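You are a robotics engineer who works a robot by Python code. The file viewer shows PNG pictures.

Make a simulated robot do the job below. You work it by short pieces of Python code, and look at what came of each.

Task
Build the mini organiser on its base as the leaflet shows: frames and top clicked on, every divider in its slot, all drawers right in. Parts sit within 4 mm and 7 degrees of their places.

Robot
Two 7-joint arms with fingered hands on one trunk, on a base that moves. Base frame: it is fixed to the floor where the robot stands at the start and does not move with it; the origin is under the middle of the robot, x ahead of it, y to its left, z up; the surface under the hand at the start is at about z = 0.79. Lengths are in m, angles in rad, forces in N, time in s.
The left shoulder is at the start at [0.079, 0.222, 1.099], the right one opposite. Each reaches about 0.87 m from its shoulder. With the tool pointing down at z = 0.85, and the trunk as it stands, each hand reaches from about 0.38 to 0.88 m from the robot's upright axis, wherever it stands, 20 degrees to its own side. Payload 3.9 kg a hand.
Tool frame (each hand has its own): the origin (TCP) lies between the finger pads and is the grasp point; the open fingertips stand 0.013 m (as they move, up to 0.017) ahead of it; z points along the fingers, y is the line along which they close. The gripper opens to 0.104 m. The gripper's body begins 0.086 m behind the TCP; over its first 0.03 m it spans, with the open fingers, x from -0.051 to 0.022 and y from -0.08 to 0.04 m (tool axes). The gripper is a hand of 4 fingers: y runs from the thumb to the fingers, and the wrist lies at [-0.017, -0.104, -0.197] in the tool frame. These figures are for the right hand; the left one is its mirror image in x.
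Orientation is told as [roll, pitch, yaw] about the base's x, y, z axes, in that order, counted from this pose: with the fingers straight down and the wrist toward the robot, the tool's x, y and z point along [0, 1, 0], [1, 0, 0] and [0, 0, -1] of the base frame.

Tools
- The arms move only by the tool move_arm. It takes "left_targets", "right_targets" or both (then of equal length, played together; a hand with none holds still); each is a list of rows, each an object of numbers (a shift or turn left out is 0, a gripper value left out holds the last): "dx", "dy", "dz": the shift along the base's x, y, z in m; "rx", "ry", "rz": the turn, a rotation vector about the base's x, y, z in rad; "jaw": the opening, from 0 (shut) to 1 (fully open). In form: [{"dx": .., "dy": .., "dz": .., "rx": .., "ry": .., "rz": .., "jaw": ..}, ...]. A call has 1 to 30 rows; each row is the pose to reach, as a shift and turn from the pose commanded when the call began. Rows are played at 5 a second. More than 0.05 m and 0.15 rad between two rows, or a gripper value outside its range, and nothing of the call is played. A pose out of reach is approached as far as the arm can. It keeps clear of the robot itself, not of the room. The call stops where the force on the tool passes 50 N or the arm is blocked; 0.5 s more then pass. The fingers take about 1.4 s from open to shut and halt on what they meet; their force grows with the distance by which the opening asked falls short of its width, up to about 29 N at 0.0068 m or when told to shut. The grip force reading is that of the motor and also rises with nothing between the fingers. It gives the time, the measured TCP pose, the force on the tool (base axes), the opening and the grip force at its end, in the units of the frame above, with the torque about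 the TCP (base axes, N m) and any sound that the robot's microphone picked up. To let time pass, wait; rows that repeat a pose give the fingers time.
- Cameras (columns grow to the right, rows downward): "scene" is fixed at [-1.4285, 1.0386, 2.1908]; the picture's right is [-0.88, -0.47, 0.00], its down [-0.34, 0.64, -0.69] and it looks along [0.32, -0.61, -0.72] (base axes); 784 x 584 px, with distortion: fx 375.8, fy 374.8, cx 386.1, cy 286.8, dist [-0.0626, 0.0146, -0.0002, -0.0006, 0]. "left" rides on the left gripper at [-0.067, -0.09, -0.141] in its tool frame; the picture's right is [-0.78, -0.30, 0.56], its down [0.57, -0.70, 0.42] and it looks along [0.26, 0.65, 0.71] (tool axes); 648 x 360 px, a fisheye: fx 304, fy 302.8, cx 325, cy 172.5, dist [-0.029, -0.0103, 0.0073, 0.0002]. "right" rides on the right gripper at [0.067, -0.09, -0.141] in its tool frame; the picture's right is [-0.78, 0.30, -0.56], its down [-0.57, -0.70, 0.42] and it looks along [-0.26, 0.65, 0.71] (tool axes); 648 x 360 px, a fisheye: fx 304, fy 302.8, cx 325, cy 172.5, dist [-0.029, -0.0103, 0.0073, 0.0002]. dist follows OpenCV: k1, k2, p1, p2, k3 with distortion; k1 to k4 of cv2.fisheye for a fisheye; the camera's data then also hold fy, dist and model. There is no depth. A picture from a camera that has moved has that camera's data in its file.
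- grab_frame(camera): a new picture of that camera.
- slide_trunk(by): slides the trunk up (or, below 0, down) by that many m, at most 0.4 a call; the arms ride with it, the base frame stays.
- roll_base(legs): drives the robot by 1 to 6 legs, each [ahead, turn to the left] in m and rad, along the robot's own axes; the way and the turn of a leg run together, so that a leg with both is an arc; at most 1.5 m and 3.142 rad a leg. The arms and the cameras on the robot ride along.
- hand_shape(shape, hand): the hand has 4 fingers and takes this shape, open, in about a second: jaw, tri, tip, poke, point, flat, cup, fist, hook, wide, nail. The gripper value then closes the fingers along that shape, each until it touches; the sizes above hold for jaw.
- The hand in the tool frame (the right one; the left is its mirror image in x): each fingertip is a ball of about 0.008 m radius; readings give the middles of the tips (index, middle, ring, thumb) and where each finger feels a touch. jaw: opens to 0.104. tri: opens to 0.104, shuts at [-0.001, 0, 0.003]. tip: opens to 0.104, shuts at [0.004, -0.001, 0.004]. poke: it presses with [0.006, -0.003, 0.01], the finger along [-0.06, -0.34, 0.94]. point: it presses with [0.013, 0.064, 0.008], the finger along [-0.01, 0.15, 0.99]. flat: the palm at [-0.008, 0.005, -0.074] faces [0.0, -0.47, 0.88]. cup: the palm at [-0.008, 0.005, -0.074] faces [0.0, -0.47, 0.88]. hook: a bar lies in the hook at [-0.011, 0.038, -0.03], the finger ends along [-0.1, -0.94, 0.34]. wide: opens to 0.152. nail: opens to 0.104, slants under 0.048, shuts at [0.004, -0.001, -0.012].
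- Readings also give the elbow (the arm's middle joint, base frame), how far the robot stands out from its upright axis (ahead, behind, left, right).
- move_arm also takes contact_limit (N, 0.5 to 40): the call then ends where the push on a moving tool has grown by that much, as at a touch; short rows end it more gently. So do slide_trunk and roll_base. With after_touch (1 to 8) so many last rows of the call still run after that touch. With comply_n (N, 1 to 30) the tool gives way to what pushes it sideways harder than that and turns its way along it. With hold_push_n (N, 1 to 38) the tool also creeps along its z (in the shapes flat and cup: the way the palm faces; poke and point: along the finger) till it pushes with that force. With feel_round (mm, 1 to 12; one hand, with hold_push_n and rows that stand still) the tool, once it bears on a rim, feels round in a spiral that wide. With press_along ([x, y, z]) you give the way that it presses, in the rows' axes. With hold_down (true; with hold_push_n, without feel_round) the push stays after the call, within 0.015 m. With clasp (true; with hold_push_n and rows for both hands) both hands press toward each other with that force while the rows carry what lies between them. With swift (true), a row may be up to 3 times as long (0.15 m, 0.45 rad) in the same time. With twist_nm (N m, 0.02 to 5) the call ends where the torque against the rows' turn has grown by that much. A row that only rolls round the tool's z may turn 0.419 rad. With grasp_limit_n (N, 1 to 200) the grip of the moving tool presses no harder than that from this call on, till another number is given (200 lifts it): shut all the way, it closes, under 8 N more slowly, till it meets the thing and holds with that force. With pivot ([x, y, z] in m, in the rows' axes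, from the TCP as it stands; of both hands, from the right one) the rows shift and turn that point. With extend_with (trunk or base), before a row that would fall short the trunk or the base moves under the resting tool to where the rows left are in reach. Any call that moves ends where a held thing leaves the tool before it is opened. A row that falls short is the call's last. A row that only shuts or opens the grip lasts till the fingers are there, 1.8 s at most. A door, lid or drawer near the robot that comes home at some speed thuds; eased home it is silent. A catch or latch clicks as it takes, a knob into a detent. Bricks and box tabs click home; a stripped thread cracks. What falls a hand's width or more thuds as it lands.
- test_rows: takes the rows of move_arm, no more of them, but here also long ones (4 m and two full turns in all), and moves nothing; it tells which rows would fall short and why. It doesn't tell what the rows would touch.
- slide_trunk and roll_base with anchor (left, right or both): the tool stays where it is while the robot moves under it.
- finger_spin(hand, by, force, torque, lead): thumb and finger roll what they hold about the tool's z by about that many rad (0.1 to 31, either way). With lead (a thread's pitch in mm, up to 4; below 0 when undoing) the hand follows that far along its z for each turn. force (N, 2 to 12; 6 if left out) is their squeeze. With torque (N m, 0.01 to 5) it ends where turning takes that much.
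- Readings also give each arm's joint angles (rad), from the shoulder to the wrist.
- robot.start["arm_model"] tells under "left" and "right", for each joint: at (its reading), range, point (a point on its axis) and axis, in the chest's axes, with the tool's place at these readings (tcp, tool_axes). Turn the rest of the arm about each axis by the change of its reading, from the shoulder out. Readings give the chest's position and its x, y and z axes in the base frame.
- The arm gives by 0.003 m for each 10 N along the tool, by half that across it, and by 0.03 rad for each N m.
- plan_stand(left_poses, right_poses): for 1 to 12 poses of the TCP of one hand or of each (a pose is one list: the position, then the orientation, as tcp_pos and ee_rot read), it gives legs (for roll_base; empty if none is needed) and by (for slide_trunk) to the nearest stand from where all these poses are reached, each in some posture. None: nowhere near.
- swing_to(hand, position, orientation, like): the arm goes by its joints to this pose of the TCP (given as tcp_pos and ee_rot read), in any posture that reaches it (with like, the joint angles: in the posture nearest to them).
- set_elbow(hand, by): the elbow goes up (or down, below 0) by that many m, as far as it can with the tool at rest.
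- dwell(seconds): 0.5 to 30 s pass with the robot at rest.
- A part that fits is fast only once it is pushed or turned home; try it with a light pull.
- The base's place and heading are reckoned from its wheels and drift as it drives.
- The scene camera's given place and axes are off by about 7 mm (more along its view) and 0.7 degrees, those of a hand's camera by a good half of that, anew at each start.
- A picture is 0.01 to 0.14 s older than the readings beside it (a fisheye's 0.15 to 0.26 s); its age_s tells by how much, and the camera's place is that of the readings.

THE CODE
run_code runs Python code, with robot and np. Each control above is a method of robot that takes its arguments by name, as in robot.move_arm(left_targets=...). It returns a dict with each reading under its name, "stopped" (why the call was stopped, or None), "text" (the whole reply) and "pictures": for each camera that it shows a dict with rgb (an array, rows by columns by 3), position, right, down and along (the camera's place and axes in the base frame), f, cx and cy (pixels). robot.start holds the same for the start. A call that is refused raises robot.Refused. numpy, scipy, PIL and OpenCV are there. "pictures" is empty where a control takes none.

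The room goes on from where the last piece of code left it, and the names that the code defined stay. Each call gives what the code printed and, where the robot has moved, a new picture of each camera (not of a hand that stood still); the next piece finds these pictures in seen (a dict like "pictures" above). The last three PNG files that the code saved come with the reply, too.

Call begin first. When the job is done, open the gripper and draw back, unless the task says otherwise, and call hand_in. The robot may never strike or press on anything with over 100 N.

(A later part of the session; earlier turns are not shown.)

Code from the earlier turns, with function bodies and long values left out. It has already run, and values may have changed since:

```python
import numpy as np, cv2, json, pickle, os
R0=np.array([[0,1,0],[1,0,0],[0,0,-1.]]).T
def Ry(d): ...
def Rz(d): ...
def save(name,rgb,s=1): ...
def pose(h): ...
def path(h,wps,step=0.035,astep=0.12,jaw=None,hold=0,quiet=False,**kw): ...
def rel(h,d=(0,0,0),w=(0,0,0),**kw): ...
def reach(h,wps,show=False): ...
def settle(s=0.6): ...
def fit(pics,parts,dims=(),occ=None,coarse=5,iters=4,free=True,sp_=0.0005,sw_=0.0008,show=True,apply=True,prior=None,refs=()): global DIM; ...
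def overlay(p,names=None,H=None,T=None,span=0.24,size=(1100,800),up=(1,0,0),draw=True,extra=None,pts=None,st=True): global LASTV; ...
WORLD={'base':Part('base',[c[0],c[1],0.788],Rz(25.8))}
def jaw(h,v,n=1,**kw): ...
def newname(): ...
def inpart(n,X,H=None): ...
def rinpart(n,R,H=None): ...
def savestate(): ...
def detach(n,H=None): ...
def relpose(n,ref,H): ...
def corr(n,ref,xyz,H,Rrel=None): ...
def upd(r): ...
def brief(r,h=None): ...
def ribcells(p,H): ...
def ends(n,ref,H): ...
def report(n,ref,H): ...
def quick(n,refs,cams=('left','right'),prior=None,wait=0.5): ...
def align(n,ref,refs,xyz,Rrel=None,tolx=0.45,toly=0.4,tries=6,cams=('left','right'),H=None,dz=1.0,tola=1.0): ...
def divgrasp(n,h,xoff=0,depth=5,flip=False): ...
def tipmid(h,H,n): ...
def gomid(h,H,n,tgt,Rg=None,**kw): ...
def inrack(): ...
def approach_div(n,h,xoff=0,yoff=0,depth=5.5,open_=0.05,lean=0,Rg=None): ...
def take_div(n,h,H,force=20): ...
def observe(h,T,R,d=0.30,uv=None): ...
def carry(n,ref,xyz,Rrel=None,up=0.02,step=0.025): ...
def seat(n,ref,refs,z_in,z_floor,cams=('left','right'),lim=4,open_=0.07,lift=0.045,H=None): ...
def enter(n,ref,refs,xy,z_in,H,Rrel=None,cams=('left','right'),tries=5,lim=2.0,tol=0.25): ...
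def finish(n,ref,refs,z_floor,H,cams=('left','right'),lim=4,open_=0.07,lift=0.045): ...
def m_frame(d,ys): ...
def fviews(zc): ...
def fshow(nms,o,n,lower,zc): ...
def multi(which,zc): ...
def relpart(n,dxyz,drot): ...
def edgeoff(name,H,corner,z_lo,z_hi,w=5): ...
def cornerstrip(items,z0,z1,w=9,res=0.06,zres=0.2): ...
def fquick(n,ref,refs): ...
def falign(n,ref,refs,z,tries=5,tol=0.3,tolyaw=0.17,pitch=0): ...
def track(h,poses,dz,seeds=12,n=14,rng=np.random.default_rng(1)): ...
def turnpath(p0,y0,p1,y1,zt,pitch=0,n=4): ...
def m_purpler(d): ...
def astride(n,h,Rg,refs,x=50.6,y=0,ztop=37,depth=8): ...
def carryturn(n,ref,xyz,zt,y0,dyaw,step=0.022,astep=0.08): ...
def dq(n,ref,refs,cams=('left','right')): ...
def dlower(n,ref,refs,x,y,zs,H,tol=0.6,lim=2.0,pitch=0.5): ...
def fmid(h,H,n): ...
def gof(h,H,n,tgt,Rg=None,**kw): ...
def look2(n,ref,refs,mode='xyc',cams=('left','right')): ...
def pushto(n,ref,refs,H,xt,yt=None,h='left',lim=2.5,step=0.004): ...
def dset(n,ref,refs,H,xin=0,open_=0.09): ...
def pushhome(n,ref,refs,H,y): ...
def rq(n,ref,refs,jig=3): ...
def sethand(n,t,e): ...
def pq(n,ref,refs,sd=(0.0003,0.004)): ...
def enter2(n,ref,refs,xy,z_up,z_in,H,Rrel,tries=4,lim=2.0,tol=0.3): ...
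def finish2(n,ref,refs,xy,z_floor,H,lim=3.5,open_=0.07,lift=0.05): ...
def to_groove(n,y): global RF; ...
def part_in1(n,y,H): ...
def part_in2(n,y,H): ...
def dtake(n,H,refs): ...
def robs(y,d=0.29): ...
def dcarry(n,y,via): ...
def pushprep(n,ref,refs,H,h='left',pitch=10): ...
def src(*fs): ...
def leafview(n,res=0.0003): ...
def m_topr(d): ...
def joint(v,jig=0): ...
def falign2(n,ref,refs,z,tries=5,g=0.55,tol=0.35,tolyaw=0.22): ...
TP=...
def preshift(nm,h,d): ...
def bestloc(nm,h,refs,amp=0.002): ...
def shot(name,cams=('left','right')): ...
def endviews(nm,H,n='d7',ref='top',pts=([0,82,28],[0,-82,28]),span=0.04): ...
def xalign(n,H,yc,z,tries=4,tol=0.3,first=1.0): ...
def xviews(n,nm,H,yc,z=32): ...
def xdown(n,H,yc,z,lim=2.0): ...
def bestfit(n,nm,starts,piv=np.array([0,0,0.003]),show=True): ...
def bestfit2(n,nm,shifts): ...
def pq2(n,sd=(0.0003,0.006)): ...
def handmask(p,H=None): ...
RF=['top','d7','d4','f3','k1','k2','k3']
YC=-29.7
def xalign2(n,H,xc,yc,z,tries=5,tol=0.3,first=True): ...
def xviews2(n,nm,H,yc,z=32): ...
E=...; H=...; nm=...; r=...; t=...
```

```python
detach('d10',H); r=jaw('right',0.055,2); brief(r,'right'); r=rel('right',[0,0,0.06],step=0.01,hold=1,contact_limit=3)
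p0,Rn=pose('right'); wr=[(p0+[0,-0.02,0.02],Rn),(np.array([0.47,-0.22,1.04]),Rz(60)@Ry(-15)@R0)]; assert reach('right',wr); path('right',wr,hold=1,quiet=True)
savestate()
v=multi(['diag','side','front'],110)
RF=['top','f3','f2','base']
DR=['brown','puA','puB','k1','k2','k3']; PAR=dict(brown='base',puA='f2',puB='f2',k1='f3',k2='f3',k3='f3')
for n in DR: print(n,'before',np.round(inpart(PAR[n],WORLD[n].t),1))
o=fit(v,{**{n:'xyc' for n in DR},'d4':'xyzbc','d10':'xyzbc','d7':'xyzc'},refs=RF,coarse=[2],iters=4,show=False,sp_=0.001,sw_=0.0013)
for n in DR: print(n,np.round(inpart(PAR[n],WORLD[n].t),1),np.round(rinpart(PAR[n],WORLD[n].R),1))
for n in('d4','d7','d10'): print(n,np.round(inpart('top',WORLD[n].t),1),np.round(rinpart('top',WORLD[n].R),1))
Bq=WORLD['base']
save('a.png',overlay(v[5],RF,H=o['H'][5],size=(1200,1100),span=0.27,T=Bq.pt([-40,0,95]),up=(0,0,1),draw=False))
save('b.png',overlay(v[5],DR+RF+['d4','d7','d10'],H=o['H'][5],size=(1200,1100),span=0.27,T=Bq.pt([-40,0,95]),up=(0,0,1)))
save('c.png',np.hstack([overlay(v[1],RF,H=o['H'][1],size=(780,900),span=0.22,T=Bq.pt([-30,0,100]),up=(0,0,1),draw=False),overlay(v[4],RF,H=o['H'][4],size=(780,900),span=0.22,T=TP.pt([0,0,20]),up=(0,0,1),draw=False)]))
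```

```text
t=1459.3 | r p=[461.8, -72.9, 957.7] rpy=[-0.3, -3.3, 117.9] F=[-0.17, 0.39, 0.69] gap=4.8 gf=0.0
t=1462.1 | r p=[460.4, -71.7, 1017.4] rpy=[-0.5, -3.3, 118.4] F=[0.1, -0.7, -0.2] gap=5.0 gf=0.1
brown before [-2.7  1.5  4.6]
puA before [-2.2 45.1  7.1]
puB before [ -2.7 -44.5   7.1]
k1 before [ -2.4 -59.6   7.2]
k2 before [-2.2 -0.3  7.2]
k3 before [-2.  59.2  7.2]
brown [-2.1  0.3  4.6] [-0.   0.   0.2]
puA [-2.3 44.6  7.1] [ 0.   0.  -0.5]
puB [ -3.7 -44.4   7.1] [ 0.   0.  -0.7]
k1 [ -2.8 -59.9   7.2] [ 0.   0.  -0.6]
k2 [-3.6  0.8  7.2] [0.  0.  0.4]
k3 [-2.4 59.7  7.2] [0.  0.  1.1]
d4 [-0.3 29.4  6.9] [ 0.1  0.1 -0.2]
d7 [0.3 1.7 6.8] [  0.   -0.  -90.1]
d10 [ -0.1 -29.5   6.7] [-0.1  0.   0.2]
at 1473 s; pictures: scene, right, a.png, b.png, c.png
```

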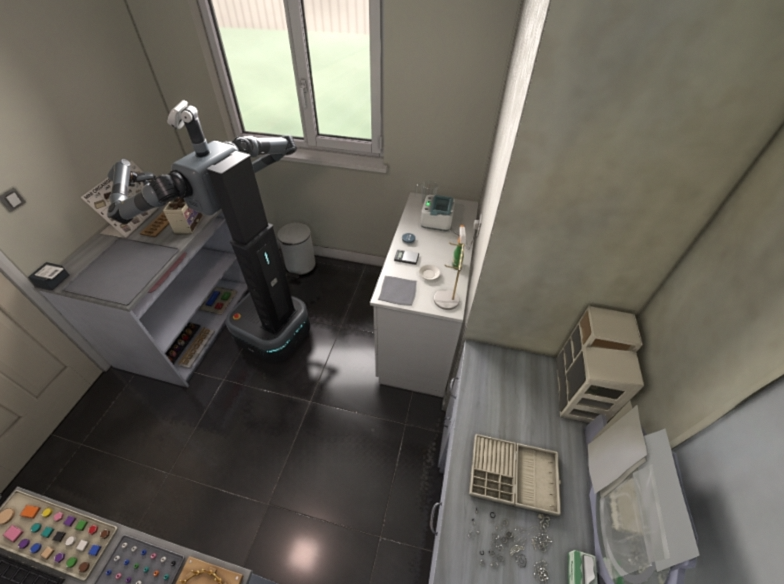

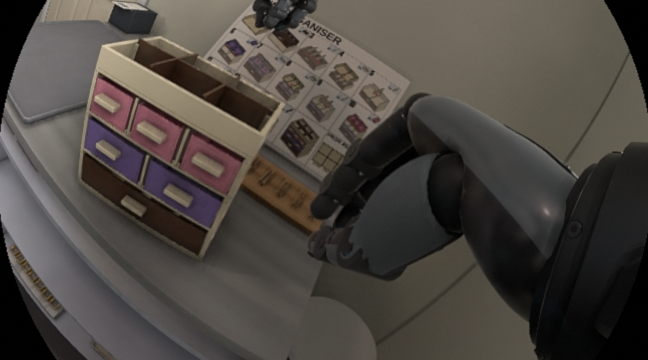

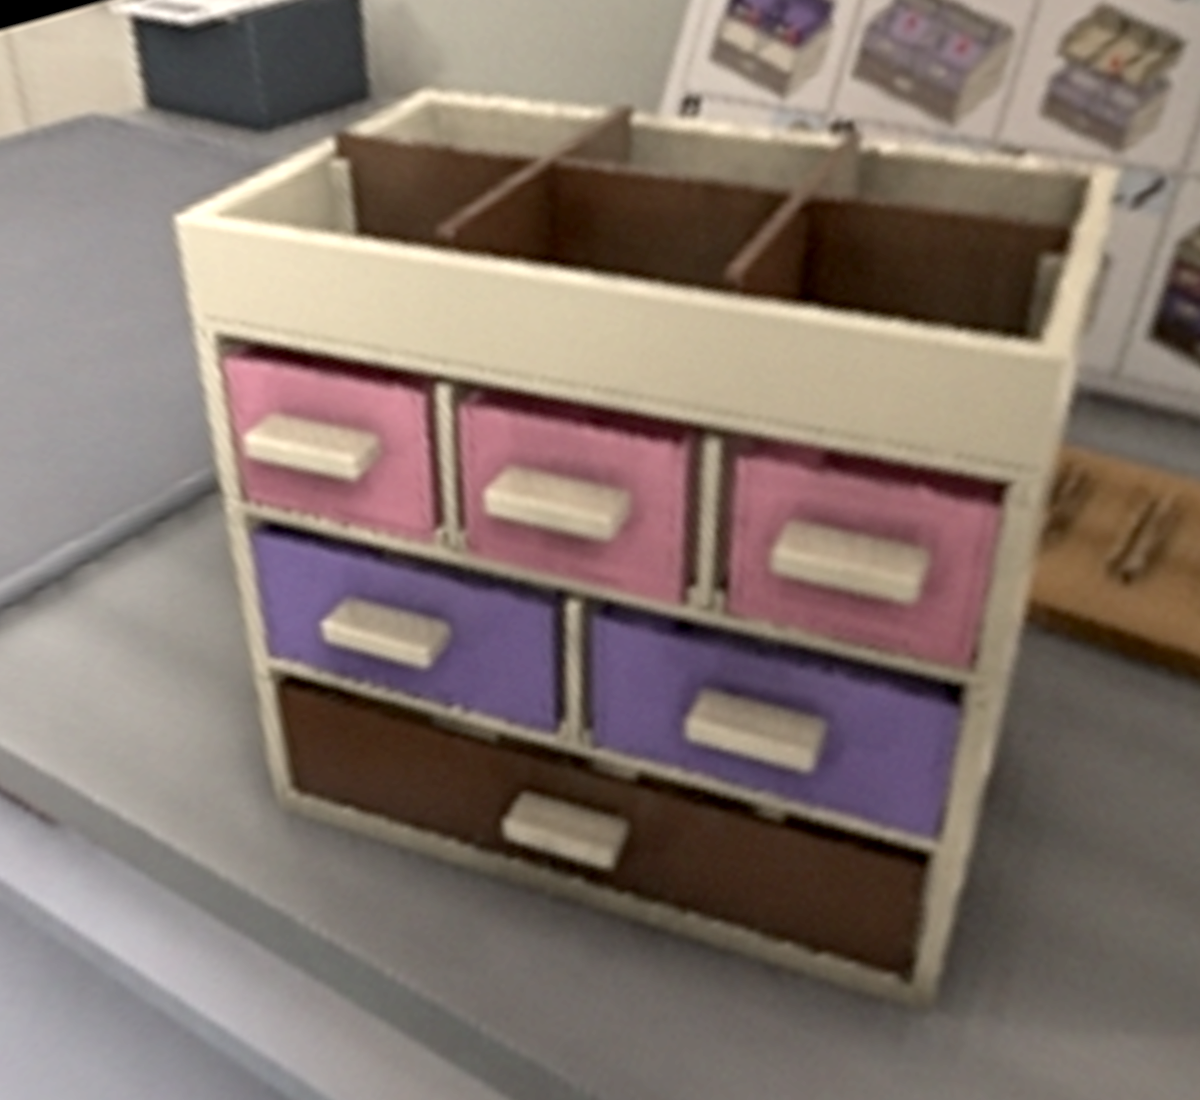

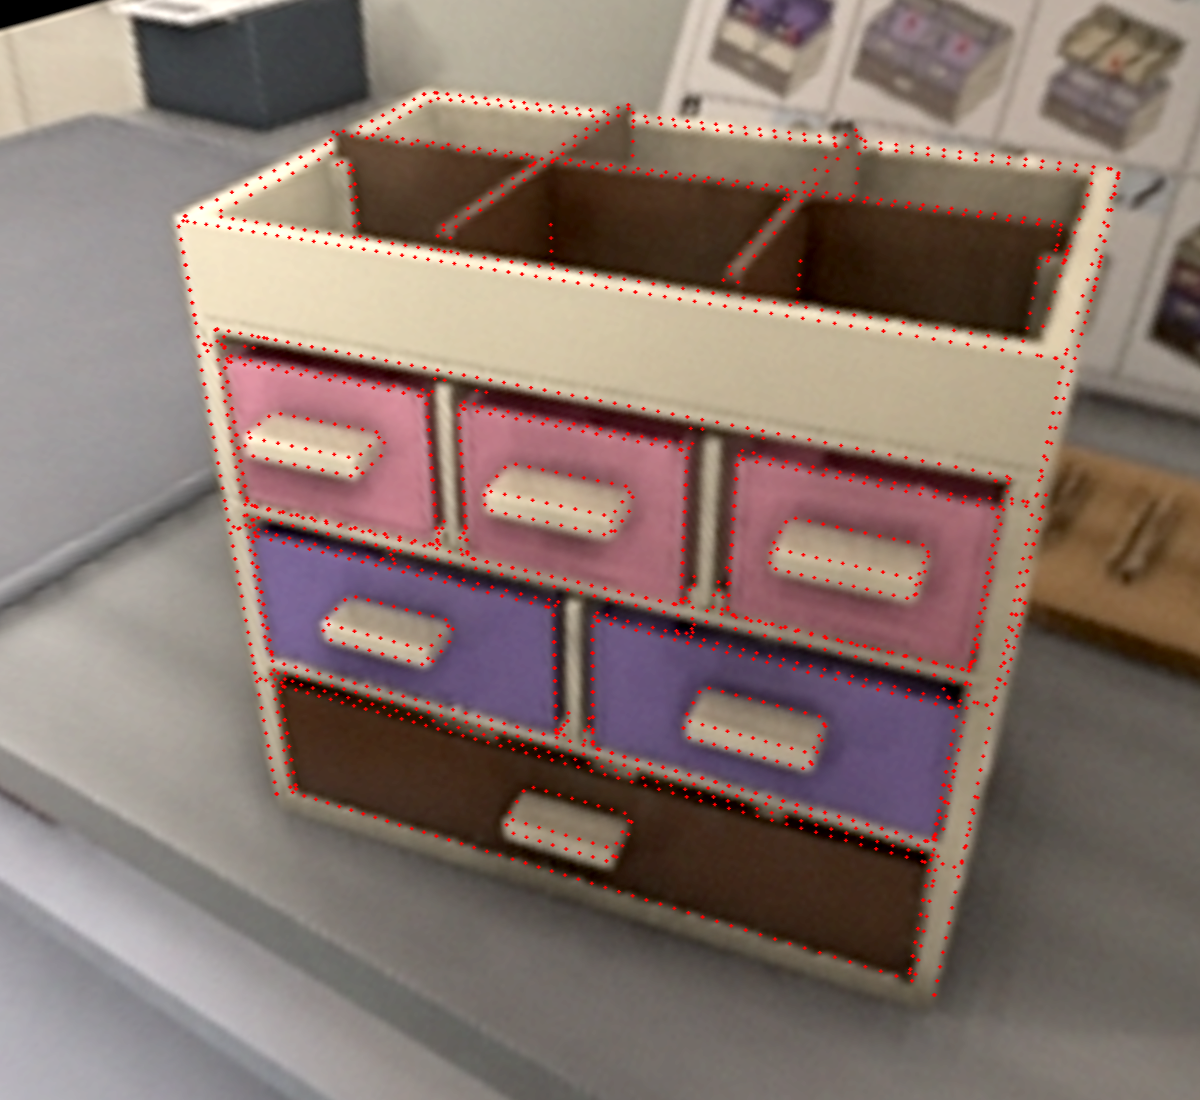

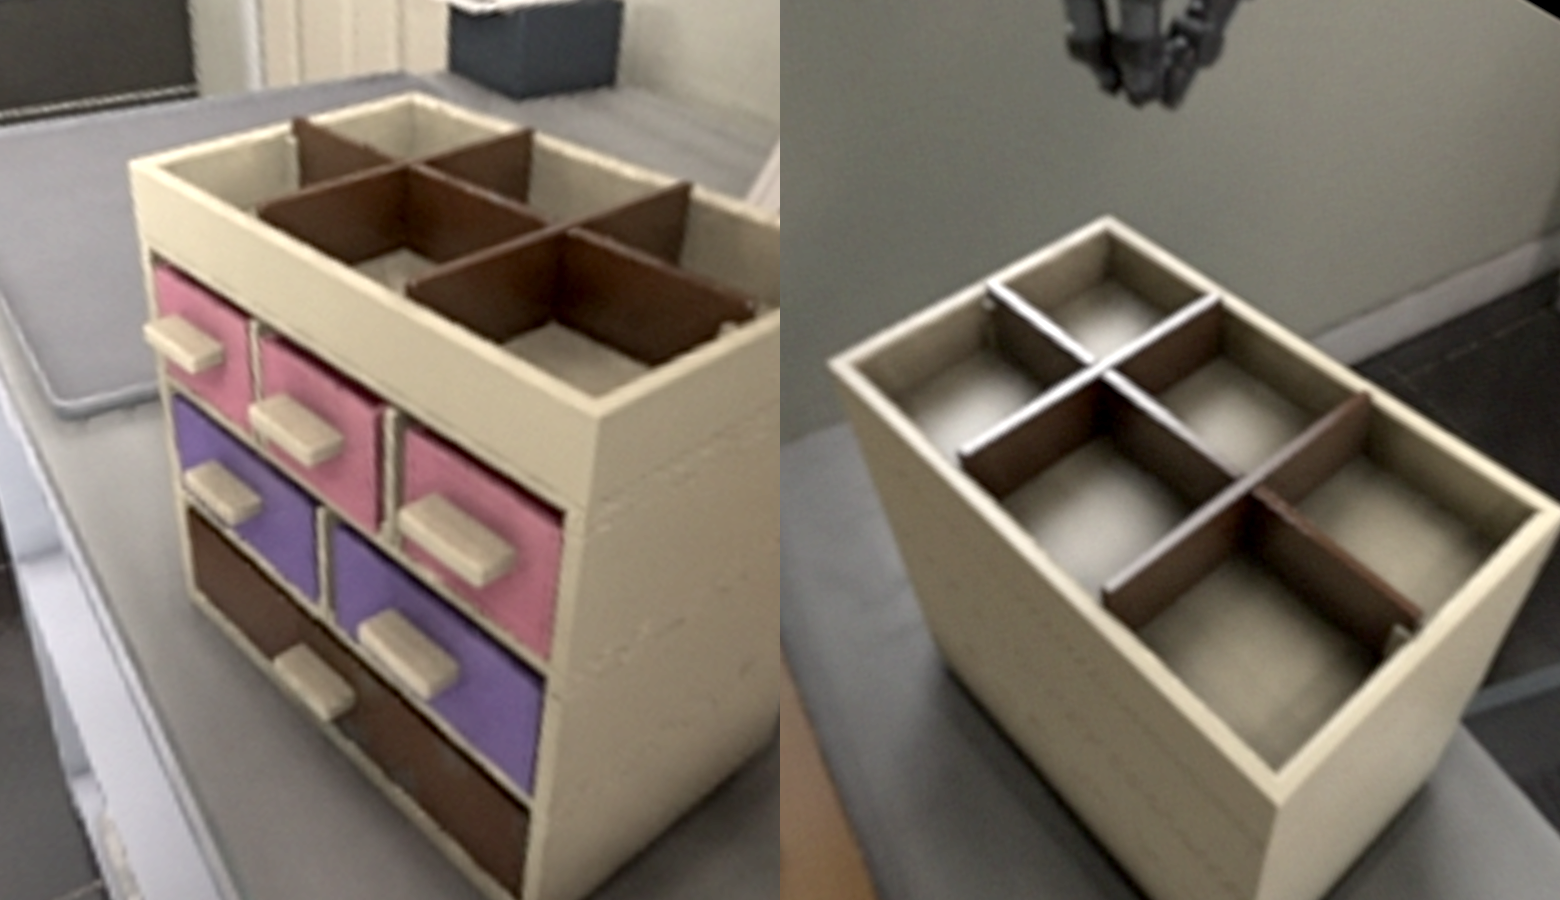

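```python
p0,Rn=pose('left'); wl=[(p0+[0,0.02,0.06],Rn),(np.array([0.50,0.24,1.10]),Rz(-40)@Ry(-10)@R0)]
assert reach('left',wl); path('left',wl,hold=1)
p0,Rn=pose('right'); wr=[(p0+[-0.0,-0.04,0.06],Rn),(np.array([0.42,-0.30,1.08]),Rz(40)@Ry(-15)@R0)]
assert reach('right',wr); path('right',wr,hold=1)
r=upd(robot.move_arm(left_targets=[dict(jaw=1.0)]*2,right_targets=[dict(jaw=1.0)]*2)); brief(r)
r=settle(3.0); print(r.get('heard'))
nm=shot(newname())
o=fit(nm,{'rack':'xyc'},refs=['top','f3','f2','base'],coarse=[3],iters=3,sp_=0.0015,sw_=0.0015,apply=False)
save('a.png',np.hstack([overlay(n,['top'],H=o['H'][i],size=(780,800),span=0.33,T=Bq.pt([0,0,100]),up=(0,0,1),draw=False) for i,n in enumerate(nm)]))
```

```text
t=1475.4 | l p=[503.0, 239.5, 1100.5] rpy=[-0.2, -10.2, -40.0] F=[0.0, -0.8, -0.3] gap=5.1 gf=0.1
t=1477.0 | r p=[417.9, -298.9, 1079.9] rpy=[-0.1, -15.2, 39.9] F=[0.4, -0.4, -0.4] gap=5.1 gf=0.2
t=1478.6 | l p=[503.0, 239.7, 1101.1] rpy=[-0.2, -10.2, -40.0] F=[0.07, -0.08, -0.02] gap=102.7 gf=0.1 | r p=[418.0, -298.9, 1079.8] rpy=[-0.1, -15.3, 39.6] F=[0.11, -0.23, -0.23] gap=96.6 gf=0.1
None
rack rack t=[651.8 -13.9 791.9] rpy=[ 0.    0.   13.44] d [-2.3 -1.   0.   0.   0.  -3. ] se [0.3 0.4 0.  0.  0.  2.2]
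pics [(343, 0.14), (324, 0.14)] hand shift [0.8, 1.6]
at 1482 s; pictures: scene, right, left, a.png
```

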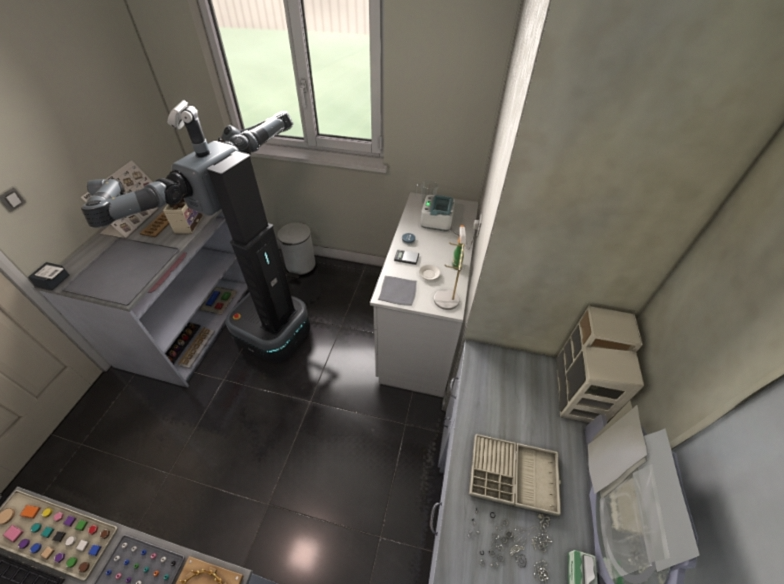

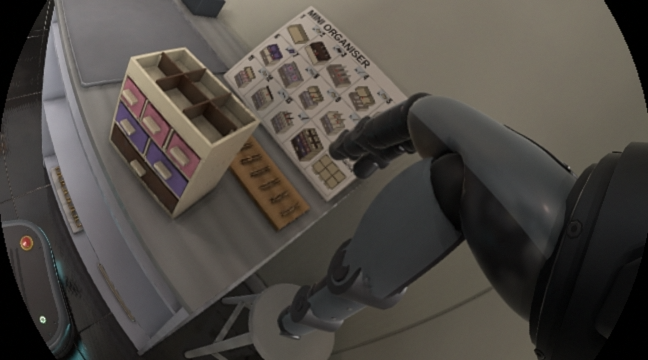

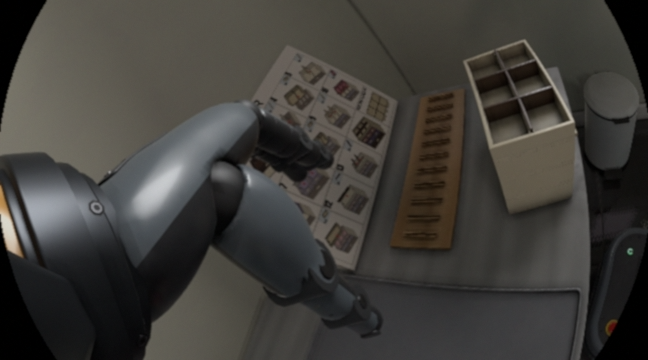

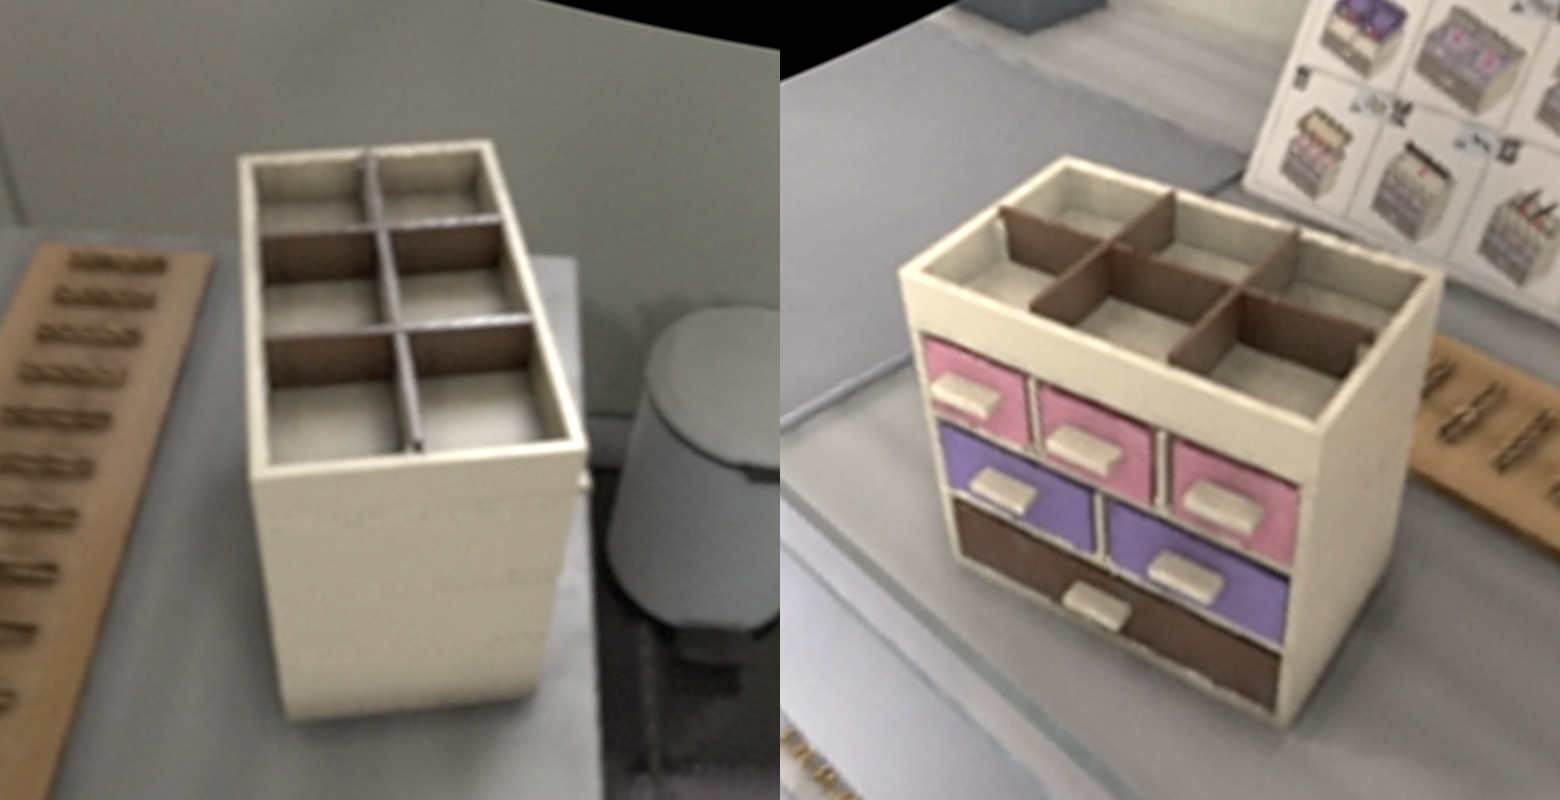

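Request:
hand_in()

```text
Handed in.
```

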